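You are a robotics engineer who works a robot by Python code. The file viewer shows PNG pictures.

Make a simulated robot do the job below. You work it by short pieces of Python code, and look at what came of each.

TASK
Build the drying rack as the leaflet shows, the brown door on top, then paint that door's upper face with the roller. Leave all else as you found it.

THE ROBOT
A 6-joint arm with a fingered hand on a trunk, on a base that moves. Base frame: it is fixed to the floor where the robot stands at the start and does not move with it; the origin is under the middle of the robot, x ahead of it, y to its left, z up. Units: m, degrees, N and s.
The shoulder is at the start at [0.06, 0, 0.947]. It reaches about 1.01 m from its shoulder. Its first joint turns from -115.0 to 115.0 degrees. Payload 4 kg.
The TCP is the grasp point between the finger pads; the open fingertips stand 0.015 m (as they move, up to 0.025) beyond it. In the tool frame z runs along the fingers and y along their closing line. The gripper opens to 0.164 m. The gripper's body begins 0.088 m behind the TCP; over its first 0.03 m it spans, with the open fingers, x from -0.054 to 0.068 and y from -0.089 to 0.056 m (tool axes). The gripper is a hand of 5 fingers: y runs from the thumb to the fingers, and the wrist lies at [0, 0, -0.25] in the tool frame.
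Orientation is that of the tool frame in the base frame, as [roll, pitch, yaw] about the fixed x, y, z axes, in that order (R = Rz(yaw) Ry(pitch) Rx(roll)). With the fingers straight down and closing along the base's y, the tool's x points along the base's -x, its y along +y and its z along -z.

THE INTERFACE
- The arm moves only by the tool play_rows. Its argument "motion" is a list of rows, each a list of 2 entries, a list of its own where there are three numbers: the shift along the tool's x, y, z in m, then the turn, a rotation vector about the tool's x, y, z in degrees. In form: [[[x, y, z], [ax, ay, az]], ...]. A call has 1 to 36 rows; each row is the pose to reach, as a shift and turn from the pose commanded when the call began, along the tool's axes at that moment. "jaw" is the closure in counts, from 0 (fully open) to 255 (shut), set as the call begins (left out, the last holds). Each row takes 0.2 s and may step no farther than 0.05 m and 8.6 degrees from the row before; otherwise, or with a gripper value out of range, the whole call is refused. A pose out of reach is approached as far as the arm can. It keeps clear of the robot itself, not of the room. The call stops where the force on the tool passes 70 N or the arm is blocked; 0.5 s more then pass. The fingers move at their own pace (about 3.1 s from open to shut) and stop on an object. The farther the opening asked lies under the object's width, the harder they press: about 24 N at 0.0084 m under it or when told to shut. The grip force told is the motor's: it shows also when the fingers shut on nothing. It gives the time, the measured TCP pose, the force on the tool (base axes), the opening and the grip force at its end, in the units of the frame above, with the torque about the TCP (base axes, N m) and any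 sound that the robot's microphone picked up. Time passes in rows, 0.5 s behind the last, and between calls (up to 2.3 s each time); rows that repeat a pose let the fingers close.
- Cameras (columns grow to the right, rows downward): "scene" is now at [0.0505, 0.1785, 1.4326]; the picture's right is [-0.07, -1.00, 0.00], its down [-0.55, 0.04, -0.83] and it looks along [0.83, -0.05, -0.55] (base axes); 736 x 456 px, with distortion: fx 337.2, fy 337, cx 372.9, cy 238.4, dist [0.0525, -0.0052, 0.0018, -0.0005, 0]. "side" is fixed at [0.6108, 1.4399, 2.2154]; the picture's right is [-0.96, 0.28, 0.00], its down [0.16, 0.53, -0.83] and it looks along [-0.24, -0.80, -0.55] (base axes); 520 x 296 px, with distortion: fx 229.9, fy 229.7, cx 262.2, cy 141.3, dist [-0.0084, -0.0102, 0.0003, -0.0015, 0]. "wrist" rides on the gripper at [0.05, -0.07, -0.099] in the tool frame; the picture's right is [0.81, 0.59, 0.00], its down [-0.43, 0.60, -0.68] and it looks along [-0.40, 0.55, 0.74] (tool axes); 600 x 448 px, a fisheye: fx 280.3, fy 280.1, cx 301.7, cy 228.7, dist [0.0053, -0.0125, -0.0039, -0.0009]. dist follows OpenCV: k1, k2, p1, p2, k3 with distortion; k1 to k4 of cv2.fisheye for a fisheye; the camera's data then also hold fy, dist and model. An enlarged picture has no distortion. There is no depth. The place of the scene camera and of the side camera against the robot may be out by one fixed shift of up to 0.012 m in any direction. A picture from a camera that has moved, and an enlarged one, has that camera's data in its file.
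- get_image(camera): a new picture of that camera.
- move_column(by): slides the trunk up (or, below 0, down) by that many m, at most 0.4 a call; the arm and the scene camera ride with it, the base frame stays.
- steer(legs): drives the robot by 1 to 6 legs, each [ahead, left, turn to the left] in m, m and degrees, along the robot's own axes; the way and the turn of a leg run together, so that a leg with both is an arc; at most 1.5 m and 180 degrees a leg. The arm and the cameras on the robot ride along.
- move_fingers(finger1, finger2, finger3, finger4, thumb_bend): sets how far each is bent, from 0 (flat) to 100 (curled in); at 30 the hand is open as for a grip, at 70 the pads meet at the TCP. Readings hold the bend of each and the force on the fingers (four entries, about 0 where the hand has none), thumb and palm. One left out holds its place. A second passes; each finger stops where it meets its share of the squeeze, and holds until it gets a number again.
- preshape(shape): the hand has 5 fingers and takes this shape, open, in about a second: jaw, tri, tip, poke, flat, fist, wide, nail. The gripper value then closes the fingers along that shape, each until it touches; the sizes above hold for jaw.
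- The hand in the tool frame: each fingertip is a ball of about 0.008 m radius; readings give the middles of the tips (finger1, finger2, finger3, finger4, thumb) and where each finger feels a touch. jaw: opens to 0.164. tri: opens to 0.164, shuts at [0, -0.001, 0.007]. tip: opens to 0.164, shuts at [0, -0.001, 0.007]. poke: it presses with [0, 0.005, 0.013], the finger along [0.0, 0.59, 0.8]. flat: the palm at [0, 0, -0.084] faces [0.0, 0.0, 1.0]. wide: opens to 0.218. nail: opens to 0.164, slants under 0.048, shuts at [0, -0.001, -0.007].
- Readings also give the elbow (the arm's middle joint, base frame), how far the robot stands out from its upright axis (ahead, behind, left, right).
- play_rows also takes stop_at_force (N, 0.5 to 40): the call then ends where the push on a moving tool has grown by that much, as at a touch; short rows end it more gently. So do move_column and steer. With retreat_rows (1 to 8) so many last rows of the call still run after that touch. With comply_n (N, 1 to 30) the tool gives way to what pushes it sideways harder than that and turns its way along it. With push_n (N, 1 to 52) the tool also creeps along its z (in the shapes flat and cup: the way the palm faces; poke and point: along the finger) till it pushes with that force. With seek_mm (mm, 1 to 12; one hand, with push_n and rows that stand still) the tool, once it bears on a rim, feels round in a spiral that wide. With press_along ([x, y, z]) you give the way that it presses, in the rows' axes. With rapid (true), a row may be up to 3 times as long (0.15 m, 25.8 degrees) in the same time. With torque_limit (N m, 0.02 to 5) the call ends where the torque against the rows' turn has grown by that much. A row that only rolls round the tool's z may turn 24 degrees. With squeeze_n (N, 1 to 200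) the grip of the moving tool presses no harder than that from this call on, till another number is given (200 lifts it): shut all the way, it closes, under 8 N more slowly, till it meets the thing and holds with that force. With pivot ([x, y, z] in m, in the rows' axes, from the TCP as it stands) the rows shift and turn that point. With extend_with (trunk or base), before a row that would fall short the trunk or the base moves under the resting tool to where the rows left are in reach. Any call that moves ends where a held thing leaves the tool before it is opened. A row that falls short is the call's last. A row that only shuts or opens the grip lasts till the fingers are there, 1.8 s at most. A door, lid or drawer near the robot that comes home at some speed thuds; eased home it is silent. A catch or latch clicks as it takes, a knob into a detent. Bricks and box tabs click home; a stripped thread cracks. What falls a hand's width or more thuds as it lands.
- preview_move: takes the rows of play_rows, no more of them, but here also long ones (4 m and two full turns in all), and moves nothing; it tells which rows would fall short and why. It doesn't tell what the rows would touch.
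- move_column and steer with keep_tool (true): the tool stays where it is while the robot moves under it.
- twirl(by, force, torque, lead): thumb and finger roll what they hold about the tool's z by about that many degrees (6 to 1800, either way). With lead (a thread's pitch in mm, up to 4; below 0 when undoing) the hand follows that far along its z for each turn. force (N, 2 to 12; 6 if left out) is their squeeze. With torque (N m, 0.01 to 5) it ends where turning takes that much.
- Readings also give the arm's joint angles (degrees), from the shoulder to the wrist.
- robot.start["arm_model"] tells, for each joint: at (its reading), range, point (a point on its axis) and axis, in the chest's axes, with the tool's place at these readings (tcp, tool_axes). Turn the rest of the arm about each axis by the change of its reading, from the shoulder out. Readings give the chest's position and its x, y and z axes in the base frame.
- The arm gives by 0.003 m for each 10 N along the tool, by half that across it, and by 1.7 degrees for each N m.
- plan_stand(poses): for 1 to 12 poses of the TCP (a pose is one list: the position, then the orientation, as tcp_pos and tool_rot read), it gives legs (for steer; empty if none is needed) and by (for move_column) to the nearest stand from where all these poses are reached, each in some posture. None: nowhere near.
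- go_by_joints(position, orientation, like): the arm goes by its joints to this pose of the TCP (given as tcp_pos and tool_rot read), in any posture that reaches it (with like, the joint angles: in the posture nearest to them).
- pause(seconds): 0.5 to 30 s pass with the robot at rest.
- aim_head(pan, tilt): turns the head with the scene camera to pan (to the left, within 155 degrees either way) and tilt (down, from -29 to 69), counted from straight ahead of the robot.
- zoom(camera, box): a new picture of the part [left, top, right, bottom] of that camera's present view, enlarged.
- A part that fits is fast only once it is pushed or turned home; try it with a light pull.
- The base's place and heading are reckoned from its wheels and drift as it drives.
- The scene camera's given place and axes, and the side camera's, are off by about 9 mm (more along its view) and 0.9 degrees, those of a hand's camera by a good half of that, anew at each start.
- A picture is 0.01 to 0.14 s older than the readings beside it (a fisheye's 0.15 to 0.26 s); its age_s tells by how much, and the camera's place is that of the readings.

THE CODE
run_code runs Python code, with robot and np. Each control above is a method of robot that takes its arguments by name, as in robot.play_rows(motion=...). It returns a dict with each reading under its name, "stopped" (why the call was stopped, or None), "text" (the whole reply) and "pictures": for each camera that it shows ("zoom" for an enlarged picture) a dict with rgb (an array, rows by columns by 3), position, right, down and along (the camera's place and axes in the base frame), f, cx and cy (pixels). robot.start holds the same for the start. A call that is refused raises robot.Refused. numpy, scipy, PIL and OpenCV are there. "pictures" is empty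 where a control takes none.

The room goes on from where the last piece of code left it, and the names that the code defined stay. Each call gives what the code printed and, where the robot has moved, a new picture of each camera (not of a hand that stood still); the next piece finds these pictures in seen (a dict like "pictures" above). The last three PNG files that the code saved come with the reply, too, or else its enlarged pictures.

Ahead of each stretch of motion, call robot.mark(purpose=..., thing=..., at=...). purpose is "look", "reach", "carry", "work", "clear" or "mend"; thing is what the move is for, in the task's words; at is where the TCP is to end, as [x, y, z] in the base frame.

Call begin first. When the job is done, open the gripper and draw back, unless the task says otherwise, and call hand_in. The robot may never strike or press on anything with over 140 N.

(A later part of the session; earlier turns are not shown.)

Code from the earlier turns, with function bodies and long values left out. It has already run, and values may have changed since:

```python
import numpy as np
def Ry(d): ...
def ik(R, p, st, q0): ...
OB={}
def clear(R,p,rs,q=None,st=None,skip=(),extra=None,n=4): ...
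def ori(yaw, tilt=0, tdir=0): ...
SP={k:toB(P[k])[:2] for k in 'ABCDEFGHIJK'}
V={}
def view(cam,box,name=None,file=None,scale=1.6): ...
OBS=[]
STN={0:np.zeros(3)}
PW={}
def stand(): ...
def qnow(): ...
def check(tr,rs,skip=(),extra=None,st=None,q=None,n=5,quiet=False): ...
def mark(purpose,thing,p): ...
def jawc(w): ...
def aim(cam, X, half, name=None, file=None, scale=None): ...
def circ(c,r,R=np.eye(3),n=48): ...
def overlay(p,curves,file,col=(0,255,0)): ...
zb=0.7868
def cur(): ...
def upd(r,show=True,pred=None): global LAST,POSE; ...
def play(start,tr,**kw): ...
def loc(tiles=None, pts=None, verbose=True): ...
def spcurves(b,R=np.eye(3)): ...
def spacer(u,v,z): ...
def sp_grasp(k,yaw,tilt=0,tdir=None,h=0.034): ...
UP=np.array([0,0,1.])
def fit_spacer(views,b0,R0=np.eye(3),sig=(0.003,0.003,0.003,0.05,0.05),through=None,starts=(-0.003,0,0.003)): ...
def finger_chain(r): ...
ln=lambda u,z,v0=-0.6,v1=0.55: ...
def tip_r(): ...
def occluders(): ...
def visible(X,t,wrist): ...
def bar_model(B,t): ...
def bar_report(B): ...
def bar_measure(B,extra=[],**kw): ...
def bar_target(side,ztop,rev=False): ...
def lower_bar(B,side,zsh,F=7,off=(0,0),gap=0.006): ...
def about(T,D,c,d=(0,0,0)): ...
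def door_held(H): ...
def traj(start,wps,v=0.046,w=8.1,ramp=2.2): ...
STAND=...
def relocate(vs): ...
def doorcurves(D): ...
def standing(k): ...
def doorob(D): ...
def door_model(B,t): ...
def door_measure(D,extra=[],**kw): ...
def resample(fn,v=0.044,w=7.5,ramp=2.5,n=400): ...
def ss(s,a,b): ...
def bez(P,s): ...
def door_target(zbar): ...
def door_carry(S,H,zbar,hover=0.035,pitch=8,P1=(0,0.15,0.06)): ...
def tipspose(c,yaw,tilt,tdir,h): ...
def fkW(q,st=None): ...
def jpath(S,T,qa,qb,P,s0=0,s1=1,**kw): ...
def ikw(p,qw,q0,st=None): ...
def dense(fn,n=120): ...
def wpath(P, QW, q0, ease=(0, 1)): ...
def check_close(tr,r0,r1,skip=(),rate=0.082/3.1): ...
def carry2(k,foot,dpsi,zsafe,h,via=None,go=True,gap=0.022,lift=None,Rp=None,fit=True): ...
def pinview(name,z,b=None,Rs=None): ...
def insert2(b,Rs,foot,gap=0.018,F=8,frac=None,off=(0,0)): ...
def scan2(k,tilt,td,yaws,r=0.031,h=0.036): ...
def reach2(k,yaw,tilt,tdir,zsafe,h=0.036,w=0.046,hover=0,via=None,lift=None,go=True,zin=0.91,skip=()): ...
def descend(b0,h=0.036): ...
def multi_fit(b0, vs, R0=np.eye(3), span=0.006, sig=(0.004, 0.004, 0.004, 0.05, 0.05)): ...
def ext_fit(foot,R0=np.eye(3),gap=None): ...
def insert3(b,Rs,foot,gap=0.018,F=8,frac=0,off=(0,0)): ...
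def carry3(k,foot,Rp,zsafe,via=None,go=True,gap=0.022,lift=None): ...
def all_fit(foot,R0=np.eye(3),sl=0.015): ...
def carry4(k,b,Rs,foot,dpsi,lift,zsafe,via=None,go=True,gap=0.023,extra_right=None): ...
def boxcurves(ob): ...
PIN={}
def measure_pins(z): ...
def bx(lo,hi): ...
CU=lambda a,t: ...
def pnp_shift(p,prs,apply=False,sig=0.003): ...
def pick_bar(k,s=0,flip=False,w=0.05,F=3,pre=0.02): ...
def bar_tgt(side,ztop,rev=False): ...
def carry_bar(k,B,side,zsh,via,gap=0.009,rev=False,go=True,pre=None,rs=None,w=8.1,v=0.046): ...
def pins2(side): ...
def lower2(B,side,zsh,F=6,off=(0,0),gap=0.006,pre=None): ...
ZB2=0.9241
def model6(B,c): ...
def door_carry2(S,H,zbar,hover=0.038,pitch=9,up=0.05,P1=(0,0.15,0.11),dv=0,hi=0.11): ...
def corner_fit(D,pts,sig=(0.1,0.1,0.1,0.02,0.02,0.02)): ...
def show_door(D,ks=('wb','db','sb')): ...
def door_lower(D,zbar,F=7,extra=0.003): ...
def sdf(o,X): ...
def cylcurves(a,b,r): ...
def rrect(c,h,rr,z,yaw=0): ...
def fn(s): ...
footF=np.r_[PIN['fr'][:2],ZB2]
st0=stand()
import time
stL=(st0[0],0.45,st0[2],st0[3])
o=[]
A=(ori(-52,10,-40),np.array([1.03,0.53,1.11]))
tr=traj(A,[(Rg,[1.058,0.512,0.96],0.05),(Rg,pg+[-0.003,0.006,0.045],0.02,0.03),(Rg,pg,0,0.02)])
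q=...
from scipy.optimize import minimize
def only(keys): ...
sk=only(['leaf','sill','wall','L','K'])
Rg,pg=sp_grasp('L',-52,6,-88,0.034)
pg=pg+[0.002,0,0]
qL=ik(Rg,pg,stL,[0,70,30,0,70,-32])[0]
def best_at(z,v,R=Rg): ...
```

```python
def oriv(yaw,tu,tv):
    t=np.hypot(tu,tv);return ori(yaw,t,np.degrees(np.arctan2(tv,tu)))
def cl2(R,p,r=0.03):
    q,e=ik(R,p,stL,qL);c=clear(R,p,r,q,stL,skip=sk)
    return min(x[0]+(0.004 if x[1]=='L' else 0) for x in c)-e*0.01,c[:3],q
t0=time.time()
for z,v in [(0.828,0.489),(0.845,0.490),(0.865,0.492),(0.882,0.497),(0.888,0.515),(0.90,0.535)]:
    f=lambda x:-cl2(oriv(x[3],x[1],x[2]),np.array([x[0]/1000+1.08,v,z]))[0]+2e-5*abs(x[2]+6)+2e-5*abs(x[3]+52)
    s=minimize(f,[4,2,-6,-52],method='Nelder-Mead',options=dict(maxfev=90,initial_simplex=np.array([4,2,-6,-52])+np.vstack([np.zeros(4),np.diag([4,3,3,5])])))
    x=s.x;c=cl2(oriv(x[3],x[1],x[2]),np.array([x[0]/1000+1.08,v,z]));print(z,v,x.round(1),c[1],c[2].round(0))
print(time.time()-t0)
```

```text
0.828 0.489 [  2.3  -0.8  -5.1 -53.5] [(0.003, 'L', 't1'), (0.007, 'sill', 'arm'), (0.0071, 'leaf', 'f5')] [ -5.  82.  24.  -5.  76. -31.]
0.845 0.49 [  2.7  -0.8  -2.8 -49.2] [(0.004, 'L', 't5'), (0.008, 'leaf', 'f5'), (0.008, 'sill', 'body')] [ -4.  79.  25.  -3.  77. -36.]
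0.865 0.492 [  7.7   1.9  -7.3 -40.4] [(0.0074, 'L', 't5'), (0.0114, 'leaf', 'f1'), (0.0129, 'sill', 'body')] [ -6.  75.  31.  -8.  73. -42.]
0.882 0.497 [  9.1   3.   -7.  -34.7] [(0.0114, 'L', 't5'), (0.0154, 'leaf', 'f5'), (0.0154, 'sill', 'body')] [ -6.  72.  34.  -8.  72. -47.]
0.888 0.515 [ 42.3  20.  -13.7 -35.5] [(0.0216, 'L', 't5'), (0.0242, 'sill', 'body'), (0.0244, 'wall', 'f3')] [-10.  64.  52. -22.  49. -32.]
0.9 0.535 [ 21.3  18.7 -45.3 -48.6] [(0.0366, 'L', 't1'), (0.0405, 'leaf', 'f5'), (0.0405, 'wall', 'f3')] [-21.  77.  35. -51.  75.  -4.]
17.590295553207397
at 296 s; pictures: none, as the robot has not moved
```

```python
S=cur();S1=(S[0],S[1]+[0.004,0.001,-0.0005])
Apre=(oriv(-38,8,-7),np.array([1.03,-0.02,1.11]))
trU=traj(S1,[(None,S1[1]+[-0.002,0,0.022],0.012,0.025),(Ry(-3)@S1[0],S1[1]+[-0.012,0,0.064],0.012,0.03),(Apre[0],Apre[1],0)])
q=qnow()
for T in [S1]+trU:
    q,e=ik(*T,stand(),q);print(T[1].round(3),q.round(0),round(e,2),clear(*T,0.029,q,stand(),skip=('bench',))[:3])
A=(Apre[0],Apre[1]+[0,0.55,0])
def pathL(A): return traj(A,[(oriv(-36,5,-7),[1.062,0.53,0.95],0.04),(oriv(-36,4,-7),[1.088,0.510,0.891],0.012,0.03),(oriv(-40,2,-7),[1.0875,0.493,0.872],0,0.02)])
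q=ik(*A,stL,qL)[0]
for T in [A]+pathL(A):
    q,e=ik(*T,stL,q);print(T[1].round(3),q.round(0),round(e,2),clear(*T,0.03,q,stL,skip=('bench',))[:3])
```

```text
[1.078 0.077 0.966] [-14.  61.  42.  -0.  68. -38.] 0.0 [(0.0034, 'fr3', 't3'), (0.0069, 'door2', 't1'), (0.0124, 'sill', 'f3')]
[1.077 0.077 0.972] [-14.  61.  42.  -0.  69. -38.] 0.0 [(0.0029, 'fr3', 't3'), (0.0106, 'sill', 'f3'), (0.0122, 'door2', 't1')]
[1.076 0.077 0.986] [-14.  59.  42.  -0.  70. -38.] 0.0 [(0.0072, 'sill', 'f3'), (0.0076, 'fr3', 't2'), (0.0266, 'door2', 't1')]
[1.072 0.077 1.003] [-14.  57.  45.  -1.  69. -38.] 0.0 [(0.0056, 'sill', 'f3'), (0.0074, 'fr3', 't3'), (0.0433, 'door2', 't1')]
[1.067 0.077 1.023] [-14.  53.  49.  -1.  68. -38.] 0.0 [(0.0114, 'sill', 'f3'), (0.0173, 'fr3', 't3'), (0.0622, 'door2', 't1')]
[1.062 0.066 1.039] [-14.  51.  51.  -2.  68. -38.] 0.0 [(0.0176, 'sill', 'f3'), (0.0302, 'fr3', 't2'), (0.0783, 'wall', 'f3')]
[1.052 0.041 1.06 ] [-13.  48.  52.  -4.  70. -39.] 0.0 [(0.0316, 'sill', 'f3'), (0.0495, 'fr3', 't2'), (0.0869, 'wall', 'f3')]
[1.04  0.009 1.087] [-11.  45.  54.  -6.  73. -40.] 0.0 [(0.049, 'sill', 'f3'), (0.0847, 'fr3', 't2'), (0.0978, 'wall', 'f3')]
[ 1.033 -0.013  1.104] [-10.  43.  55.  -8.  76. -41.] 0.0 [(0.0623, 'sill', 'f3'), (0.1051, 'wall', 'f3'), (0.1109, 'fr3', 't2')]
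[ 1.03 -0.02  1.11] [-10.  42.  55.  -8.  76. -41.] 0.0 [(0.0672, 'sill', 'f3'), (0.1075, 'wall', 'f3'), (0.1198, 'fr3', 't2')]
[1.03 0.53 1.11] [-10.  42.  55.  -8.  76. -41.] 0.0 [(0.0665, 'sill', 'f3'), (0.1069, 'wall', 'f3'), (0.1092, 'leaf', 'f5')]
[1.032 0.53  1.101] [-10.  43.  55.  -8.  76. -41.] 0.0 [(0.0606, 'sill', 'f3'), (0.1045, 'leaf', 'f5'), (0.105, 'wall', 'f3')]
[1.037 0.53  1.074] [ -9.  45.  55.  -8.  74. -41.] 0.0 [(0.047, 'sill', 'f3'), (0.0906, 'leaf', 'f5'), (0.0994, 'wall', 'f3')]
[1.045 0.53  1.033] [ -9.  49.  55.  -8.  71. -41.] 0.0 [(0.0298, 'sill', 'f3'), (0.0695, 'leaf', 'f5'), (0.0908, 'wall', 'f3')]
[1.054 0.53  0.992] [ -9.  53.  53.  -8.  70. -42.] 0.0 [(0.025, 'sill', 'f3'), (0.048, 'leaf', 'f5'), (0.0821, 'wall', 'f3')]
[1.062 0.528 0.957] [ -9.  57.  50.  -8.  69. -42.] 0.0 [(0.0282, 'sill', 'f3'), (0.0301, 'leaf', 'f5'), (0.0738, 'wall', 'f3')]
[1.071 0.523 0.931] [ -8.  61.  47.  -8.  69. -43.] 0.0 [(0.0175, 'leaf', 'f5'), (0.0205, 'sill', 'body'), (0.0591, 'L', 't5')]
[1.08  0.516 0.908] [ -8.  66.  42.  -8.  69. -44.] 0.0 [(0.0091, 'leaf', 'f5'), (0.0179, 'sill', 'body'), (0.0347, 'L', 't5')]
[1.086 0.51  0.894] [ -7.  69.  38.  -8.  70. -44.] 0.0 [(0.0109, 'leaf', 'f5'), (0.0192, 'sill', 'body'), (0.0193, 'L', 't5')]
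[1.088 0.503 0.883] [ -7.  71.  35.  -8.  71. -44.] 0.0 [(0.0103, 'L', 't5'), (0.0113, 'leaf', 'f5'), (0.0174, 'sill', 'body')]
[1.088 0.496 0.875] [ -6.  73.  33.  -8.  73. -43.] 0.0 [(0.0073, 'L', 't5'), (0.0115, 'leaf', 'f5'), (0.0145, 'sill', 'body')]
[1.088 0.493 0.872] [ -6.  74.  32.  -7.  73. -42.] 0.0 [(0.0079, 'L', 't5'), (0.0117, 'leaf', 'f5'), (0.0135, 'sill', 'body')]
at 296 s; pictures: none, as the robot has not moved
```

```python
mark('clear','spacer',Apre[1])
r=play(S,[S1],jaw=jawc(0.043));print(r['grip_width'],r['finger forces'])
if max(r['finger forces'])<1.5:
    r=play(S1,trU);loc()
    X=footF+UP*0.03;vs=[aim('side',X,0.15),aim('scene',X,0.1)]
    b,R=fit_spacer(vs,footF,sig=(0.002,0.002,0.002,0.02,0.02),starts=(0,));print((b-footF)*1000)
    overlay(vs[0],spcurves(footF),'z2.png');overlay(vs[1],spcurves(footF),'z3.png')
```

```text
t 296.7 stop None p [1.0769 0.0768 0.9667] F [ 0.1 -0.   1.3] M [-0.04  0.    0.  ] w 0.0288 gf 0.0 bend [64.0, 62.0, 61.0, 63.0, 64.0] ff [0.9, 1.0, 1.0, 1.0, 1.1, 0.0] q [-13.6  60.   43.5  -0.3  68.  -38.6] chest z 1.131
   read-pred [-2.   0.2  0.4] [-0.04  0.08  0.12]
   >> ['touch: [[0.0143, -0.0043, 0.0063], [0.0085, 0.0148, 0.008], [-0.0116, 0.0167, 0.0057], [-0.0162, -0.0034, 0.0065], [-0.0003, -0.0136, 0.0075]]']
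   off target [-0.9 -0.1  0.1]
0.0288 [0.9, 1.0, 1.0, 1.0, 1.1, 0.0]
t 299.8 stop None p [ 1.0299 -0.0211  1.1095] F [-0.3 -0.4  0.4] M [-0.01 -0.02  0.01] w 0.0442 gf 0.1 bend [60.0, 59.0, 60.0, 59.0, 59.0] ff [0.0, 0.1, 0.0, 0.0, 0.1, 0.0] q [ -9.6  41.8  55.3  -8.4  75.9 -41. ] chest z 1.131
   read-pred [ 1.7 -1.3 -1.5] [ 0.1  -0.2  -0.01]
   off target [-0.3 -0.8 -0.7]
   loc 5 specks rms 0.52 delta [-0.2  1.  -1.2] [ 0.06  0.01 -0.1 ] sd [0.8 1.  0.5] p [ 1.0297 -0.0201  1.1083]
  fit 595 [118, 223] base [1.0791 0.0792 0.9251] lean deg [-0.2 -0.8]
[-0.5009  0.8122  1.0141]
at 300 s; pictures: scene, wrist, side, z2.png, z3.png
```

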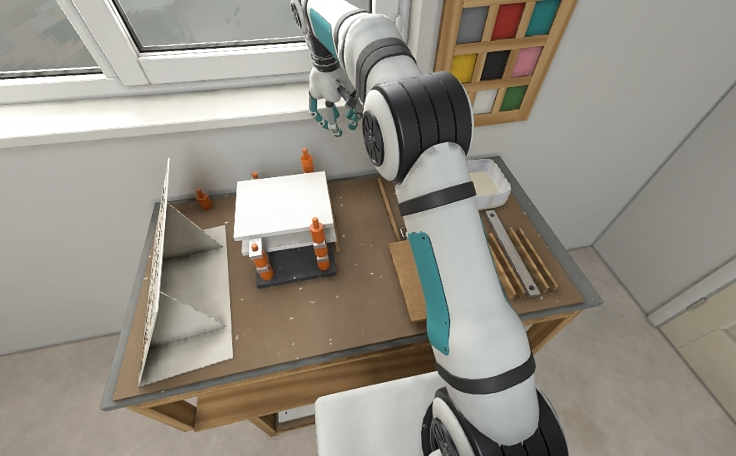

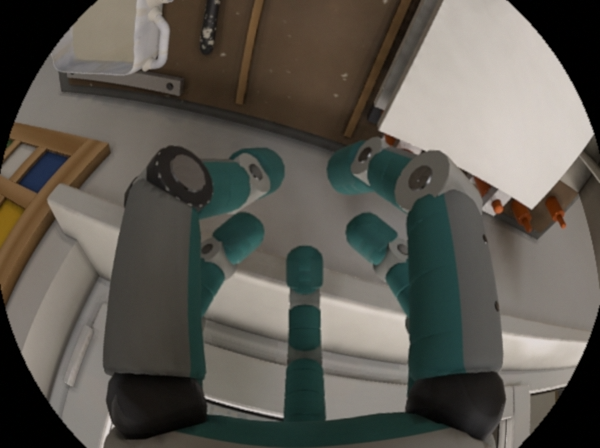

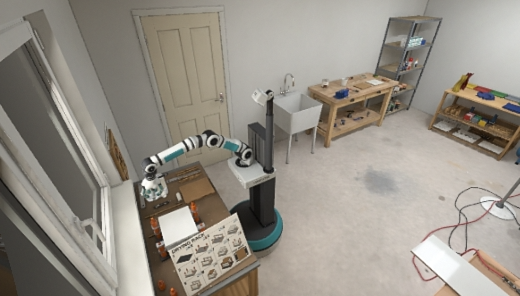

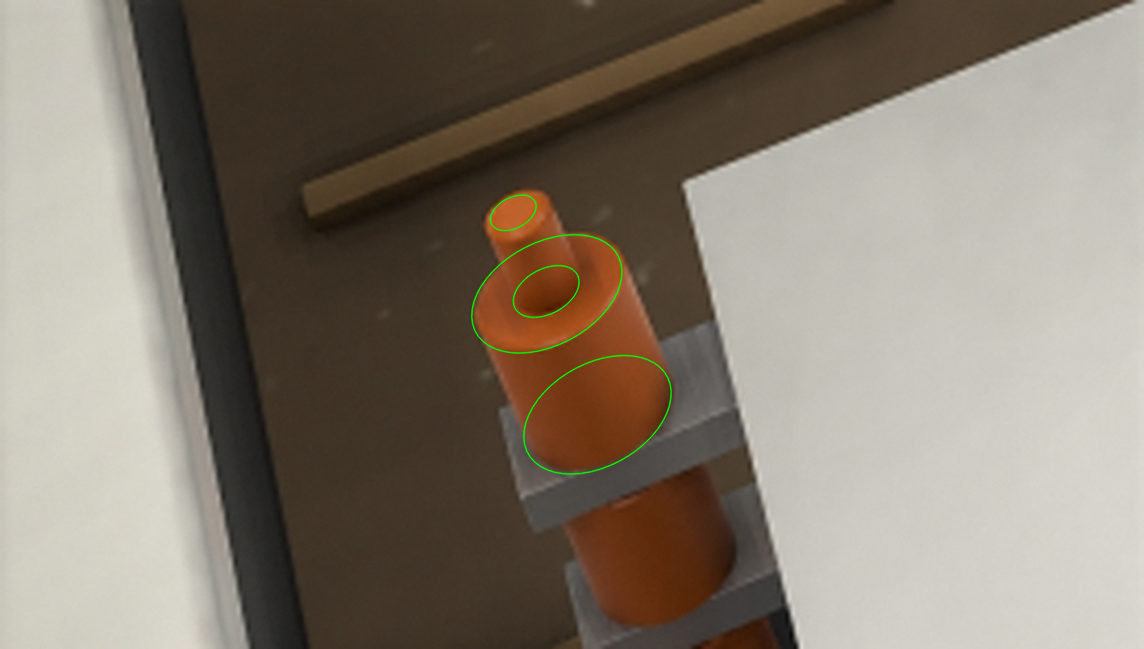

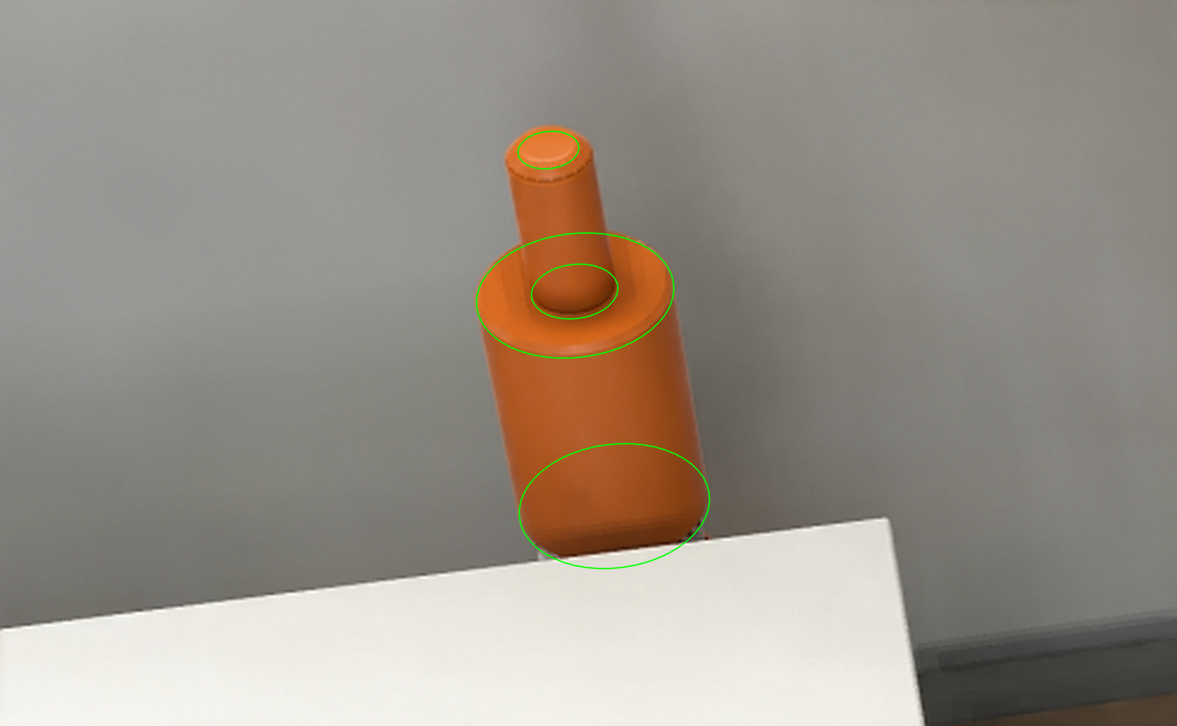

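```python
view('wrist',[20,0,280,150],'wb3a','z1.png',1.5)
print(r['stands out'],r['robot x, y, heading'])
mark('reach','spacer',A[1])
r=robot.steer(legs=[[0.0,0.55,0.0]])
STAND+=1;STN[STAND]=STN[STAND-1].copy();upd(r);print(stand())
```

```text
[0.825, 0.344, 0.308, 0.308] [0.2847, -0.0339, 14.7]
t 303.2 stop None p [1.0302 0.5254 1.1073] F [-0.9 -0.9  0.6] M [ 0.03 -0.02  0.01] w 0.0442 gf 0.1 bend [60.0, 59.0, 60.0, 59.0, 59.0] ff [0.1, 0.0, 0.0, 0.0, 0.0, 0.1] q [ -9.5  41.8  55.4  -8.4  75.8 -41. ] chest z 1.1299
(np.float64(0.27297811648042414), np.float64(0.44986766103592574), np.float64(-0.2990558112889942), np.float64(1.1299000000000001))
at 303 s; pictures: scene, wrist, side, z1.png
```

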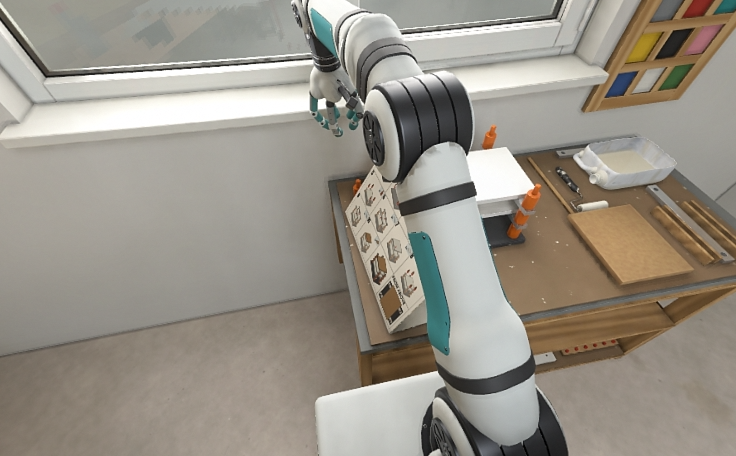

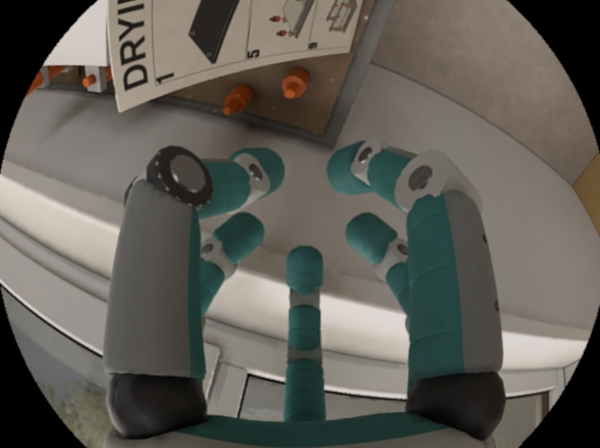

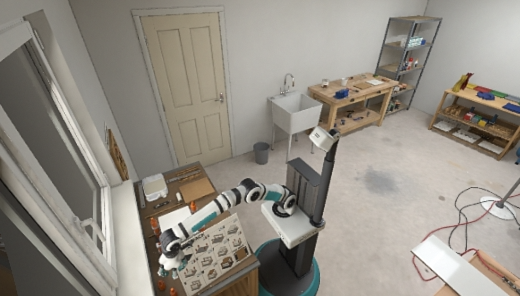

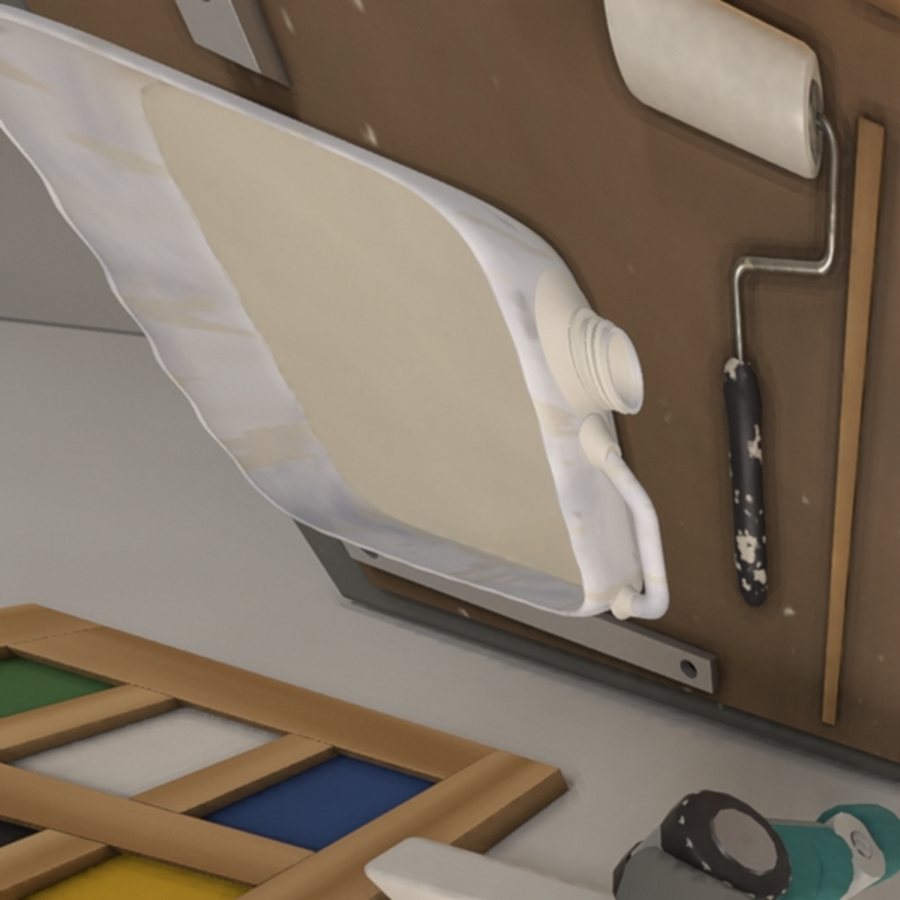

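```python
aim('scene',np.array([0.72,0.03,zb]),0.16,'r3a');aim('scene',np.array([0.98,-0.15,zb]),0.2,'r3b')
relocate(['r3a','r3b'])
print([ (o[0],o[1]) for o in OBS if o[0] in('r3a','r3b')][:60])
cs=[circ(np.array(PW[k]),0.003) for k in (PW if isinstance(PW,dict) else range(len(PW)))]+spcurves(np.r_[PIN['nr'][:2],ZB2])+spcurves(footF)+boxcurves(OB['brown'])
overlay(V['r3a'],cs,'z1.png');overlay(V['r3b'],cs,'z2.png')
loc()
p=view('wrist',[90,0,400,160],None,None,1.8)
overlay(p,cs+spcurves(np.r_[SP['L'],zb])+spcurves(np.r_[SP['K'],zb])+boxcurves(OB['leaf'][1][0]),'z3.png')
```

```text
stand 3 9 rms 0.3 [7.2 4.9] 0.43 [ 0.2748  0.4546 -0.1127  1.1299]
[('r3a', 'k50'), ('r3a', 'k51'), ('r3a', 'k52'), ('r3a', 'k56'), ('r3a', 'k59'), ('r3a', 'k60'), ('r3b', 'k49'), ('r3b', 'k53'), ('r3b', 'k54')]
   loc: too few specks
at 303 s; pictures: z1.png, z2.png, z3.png
```

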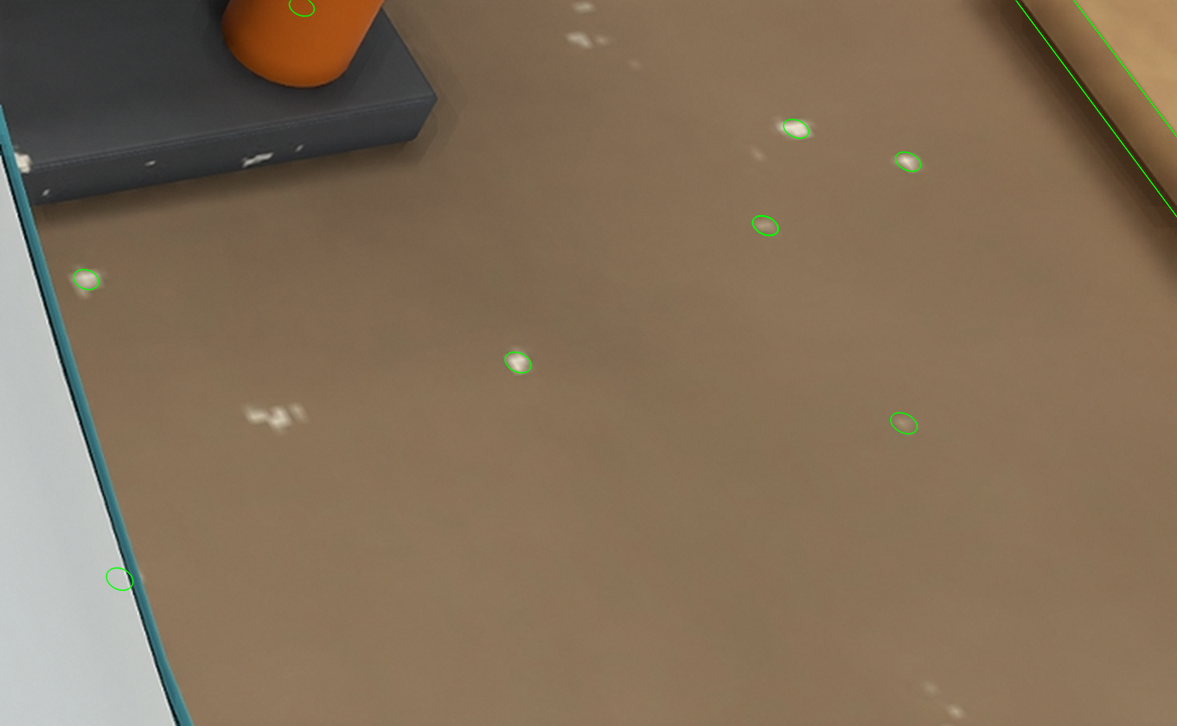

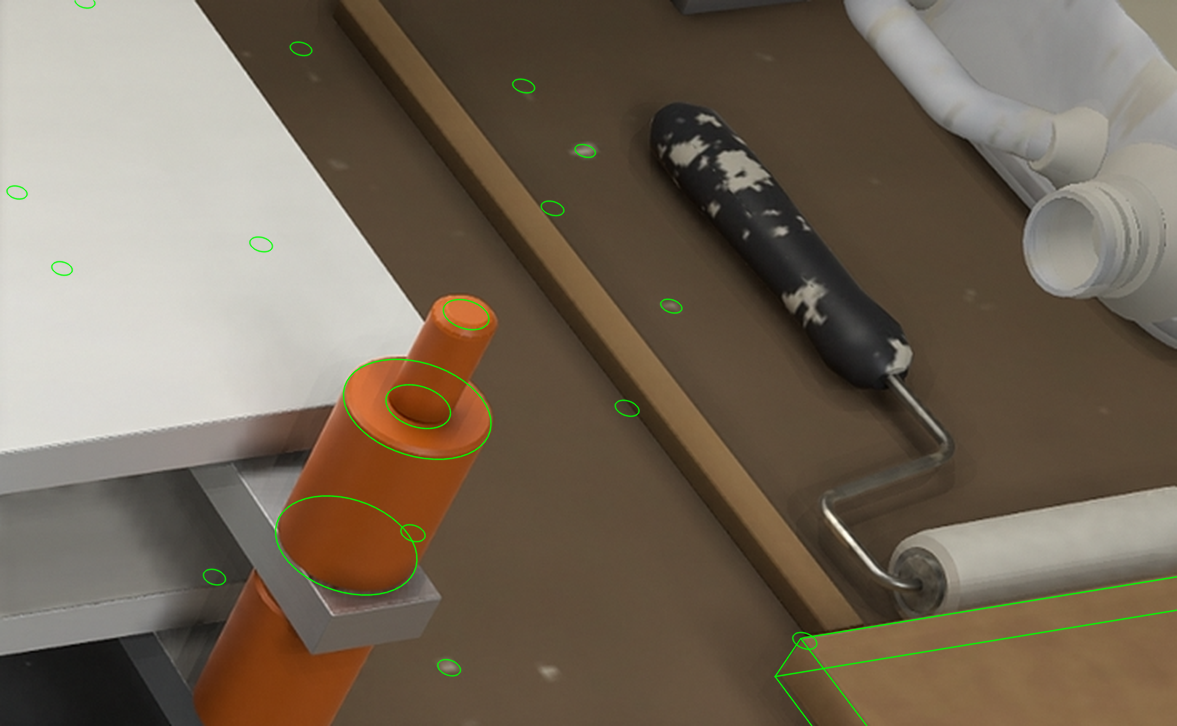

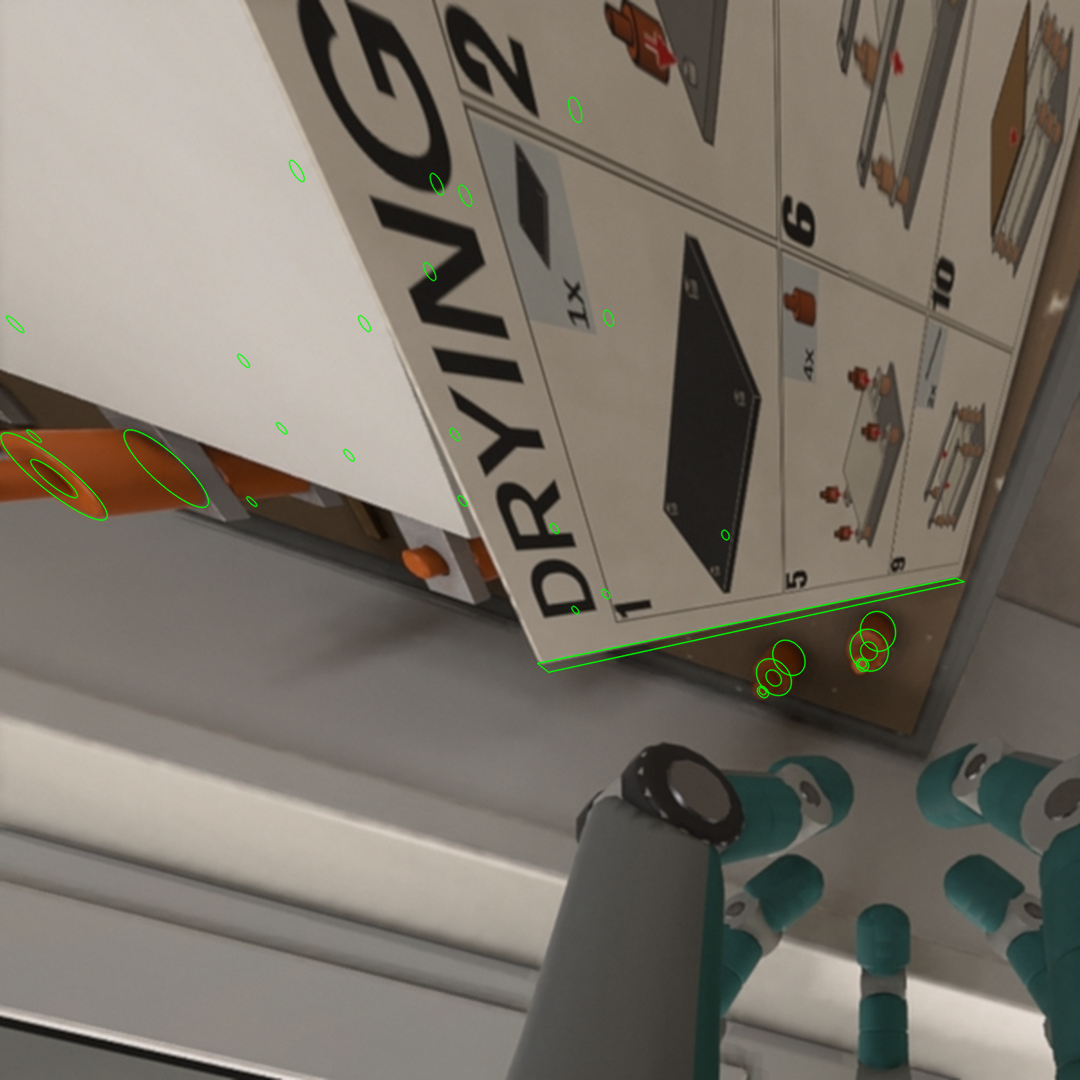

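```python
view('scene',[335,160,425,340],'leaf3',None,1.6)
S=cur();stL=stand();tr=pathL(S)
e,bb,_=check(tr,0.03)
if e<0.5 and bb[0][0]>0.005:
    mark('reach','spacer',pg)
    r=play(S,tr)
    p=view('wrist',[190,80,420,310],None,None,1.4)
    vs=[p,aim('side',np.r_[SP['L'],zb+0.04],0.15)]
    b0,_=fit_spacer([p],np.r_[SP['L'],zb],sig=(0.003,0.003,0.001,0.003,0.003));print('wrist-model',(b0-np.r_[SP['L'],zb])*1000)
    overlay(p,spcurves(b0),'z1.png');overlay(vs[1],spcurves(b0)+boxcurves(OB['leaf'][1][0]),'z2.png')
    overlay(view('wrist',None,None,None,1.6),spcurves(b0)+boxcurves(OB['leaf'][1][0]),'z3.png')
```

```text
11 rows; ik err 0.0 qmin [ -9.  43.  33.  -8.  68. -45.] qmax [ -5.  73.  56.  -7.  75. -41.] dq 5.0 
   [(0.0073, 'L', 't5', 9), (0.0091, 'leaf', 'f5', 6), (0.0135, 'sill', 'body', 10), (0.0372, 'K', 'f4', 10), (0.0449, 'wall', 'f3', 10)]
t 305.7 stop None p [1.0877 0.4934 0.8725] F [-1.   0.7  0.3] M [ 0.   -0.03  0.02] w 0.0442 gf 0.1 bend [59.0, 59.0, 60.0, 59.0, 59.0] ff [0.0, 0.1, 0.0, 0.0, 0.1, 0.0] q [ -5.5  72.7  33.4  -7.6  72.8 -42.4] chest z 1.13
   read-pred [0.6 0.8 1.6] [-0.21  0.08 -0.06]
   off target [0.2 0.4 0.5]
  fit 627 [260] base [1.0797 0.487  0.7873] lean deg [ 0.1 -0.2]
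wrist-model [ 0.0712 -1.7074  0.3774]
at 306 s; pictures: scene, wrist, side, z1.png, z2.png, z3.png
```

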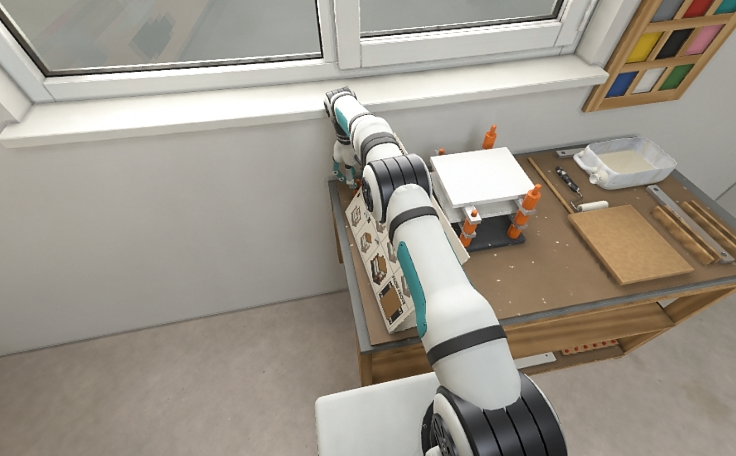

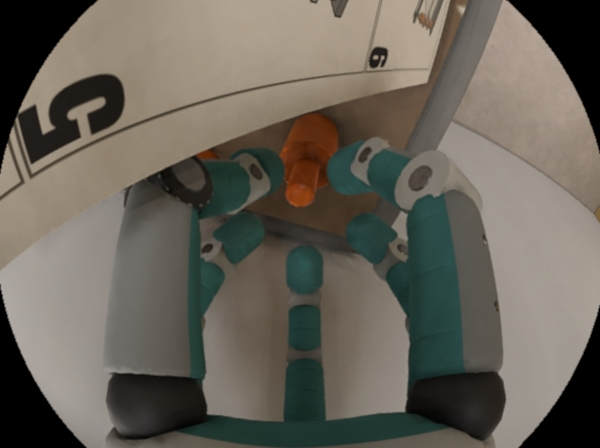

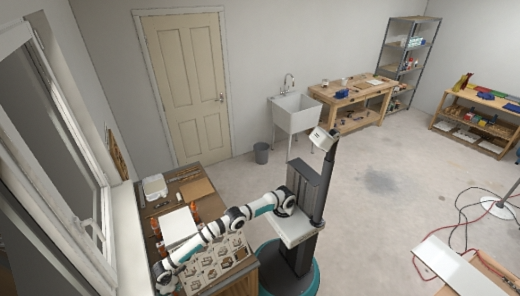

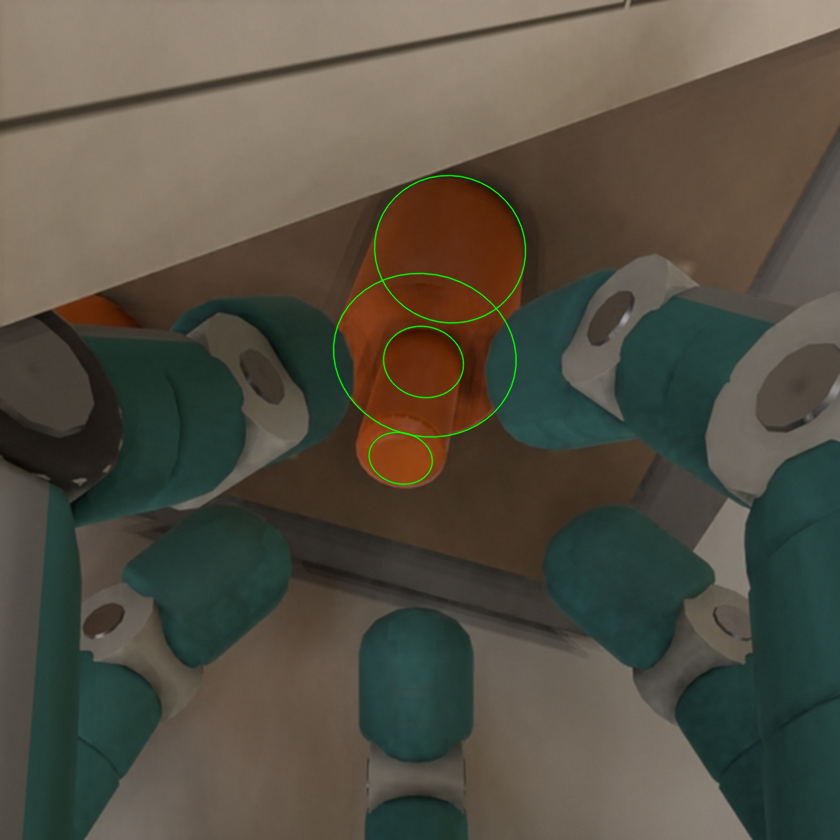

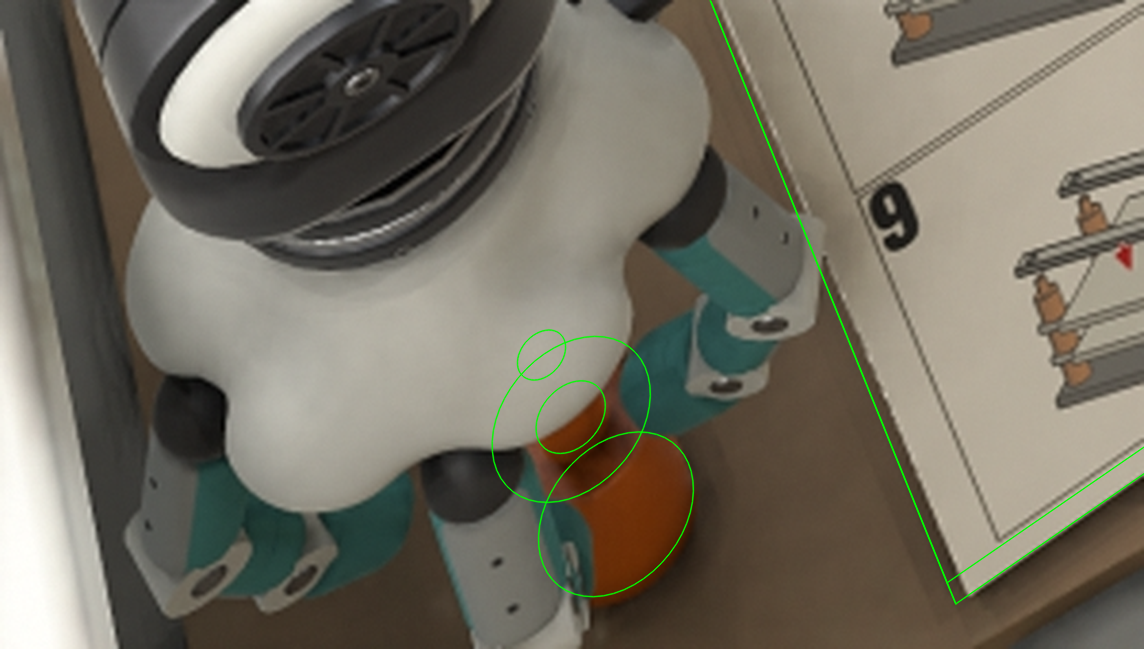

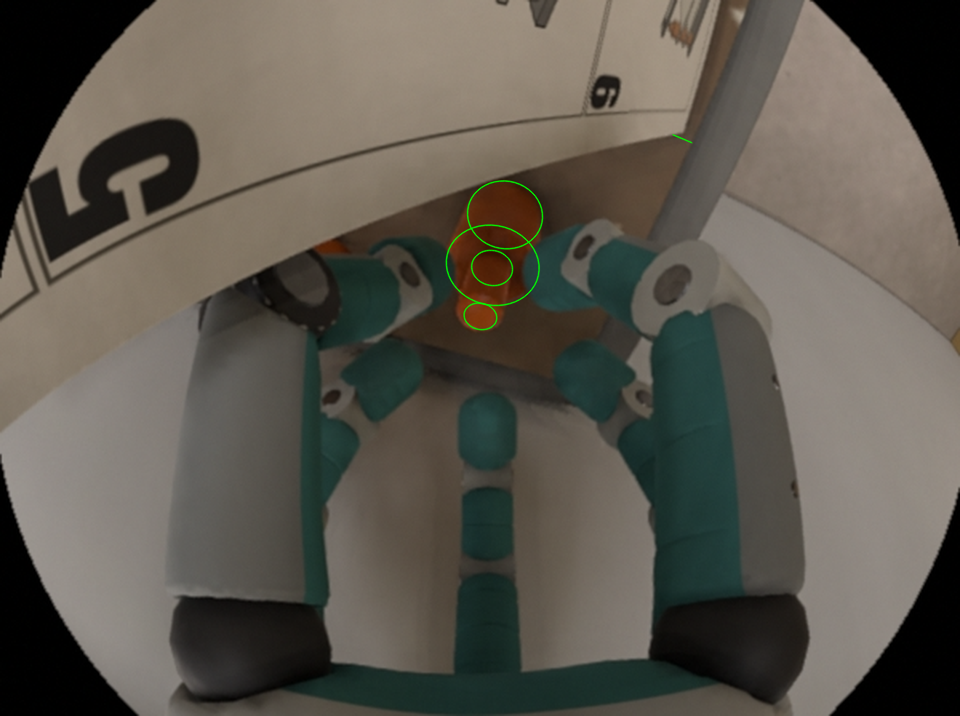

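```python
SP['L']=b0[:2].copy();OB['L']=spacer(b0[0],b0[1],zb)
S=cur();Rg=oriv(-49,0,-5);pg=np.r_[b0[:2],zb+0.033]+[0.0015,0,0]-Rg[:,2]*0.007
tr=traj(S,[(oriv(-47,0,-5),pg+[0.0015,0.0015,0.021],0.006,0.005),(Rg,pg,0,0.005)],w=3,ramp=1)
e,bb,_=check(tr,0.030,skip=('bench',))
if e<0.5 and bb[0][0]>0.002:
    r=play(S,tr,stop_at_force=5)
    if not r['stopped']:
        S=cur();r=play(S,[S,S],jaw=255,squeeze_n=20);print(r['fingertips'])
    p=view('wrist',[190,80,420,310],None,None,1.4);b,Rs=fit_spacer([p],np.r_[b0[:2],zb],sig=(0.002,0.002,0.001,0.01,0.01));overlay(p,spcurves(b,Rs),'z1.png')
    overlay(aim('side',np.r_[SP['L'],zb+0.04],0.15),boxcurves(OB['leaf'][1][0]),'z2.png')
```

```text
11 rows; ik err 0.0 qmin [ -5.  73.  30.  -7.  72. -42.] qmax [ -4.  78.  33.  -5.  74. -35.] dq 1.0 
   [(0.002, 'leaf', 'f1', 10), (0.0035, 'L', 't5', 7), (0.0113, 'sill', 'arm', 8), (0.0189, 'K', 'f4', 10), (0.0449, 'wall', 'f3', 0)]
at 306 s; pictures: none, as the robot has not moved
```

```python
S=cur();Rg=oriv(-53,-0.3,-5);pg=np.r_[b0[:2],zb+0.034]+[0.002,0.0005,0]-Rg[:,2]*0.007
tr=traj(S,[(oriv(-47,0,-5),pg+[0.0015,0.0015,0.020],0.006,0.005),(Rg,pg,0,0.005)],w=3,ramp=1)
e,bb,_=check(tr,0.030,skip=('bench',))
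if e<0.5 and bb[0][0]>0.0025:
    r=play(S,tr,stop_at_force=5)
    if not r['stopped']:
        S=cur();r=play(S,[S,S],jaw=255,squeeze_n=20);print(r['fingertips'])
    p=view('wrist',[190,80,420,310],None,None,1.4);b,Rs=fit_spacer([p],np.r_[b0[:2],zb],sig=(0.002,0.002,0.001,0.01,0.01));overlay(p,spcurves(b,Rs),'z1.png')
    overlay(aim('side',np.r_[SP['L'],zb+0.04],0.15),boxcurves(OB['leaf'][1][0]),'z2.png')
```

```text
11 rows; ik err 0.0 qmin [ -5.  73.  29.  -7.  73. -42.] qmax [ -4.  79.  33.  -5.  74. -31.] dq 1.0 
   [(0.0027, 'L', 't5', 7), (0.006, 'leaf', 'body', 10), (0.0097, 'sill', 'arm', 9), (0.0206, 'K', 'f4', 10), (0.0448, 'wall', 'f3', 0)]
t 308.4 stop None p [1.0824 0.4884 0.8276] F [ 0.   0.1 -0.1] M [ 0.01  0.02 -0.01] w 0.0442 gf 0.1 bend [59.0, 59.0, 60.0, 59.0, 59.0] ff [0.0, 0.0, 0.1, 0.1, 0.0, 0.1] q [ -4.5  79.   27.9  -5.5  73.7 -31. ] chest z 1.13
   read-pred [ 0.9  0.4 -0.2] [-0.4  -0.12 -0.04]
   off target [ 0.7  0.2 -0.3]
t 310.1 stop None p [1.0829 0.4885 0.8274] F [-1.1 -0.1 -0.6] M [ 0.   -0.02  0.01] w 0.0269 gf 14.2 bend [64.0, 64.0, 64.0, 64.0, 63.0] ff [12.7, 14.1, 12.2, 13.6, 14.2, 0.1] q [ -4.5  79.   27.9  -5.5  73.6 -31. ] chest z 1.13
   read-pred [ 0.2 -0.   0.1] [-0.23 -0.08  0.17]
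   >> ['mean force: [-0.08, -0.23, 0.35]', 'touch: [[0.0155, -0.0047, 0.007], [0.0093, 0.0132, 0.0072], [-0.0089, 0.0123, 0.0064], [-0.0148, -0.0047, 0.0055], [-0.0003, -0.0172, 0.0059]]']
   off target [ 0.4  0.1 -0.2]
[[0.0214, -0.0059, 0.0062], [0.0117, 0.016, 0.0076], [-0.0118, 0.0159, 0.0066], [-0.0204, -0.0062, 0.0066], [0.0007, -0.0215, 0.0061]]
  fit 532 [276] base [1.083  0.4875 0.7874] lean deg [-0.3  0.6]
at 310 s; pictures: scene, wrist, side, z1.png, z2.png
```

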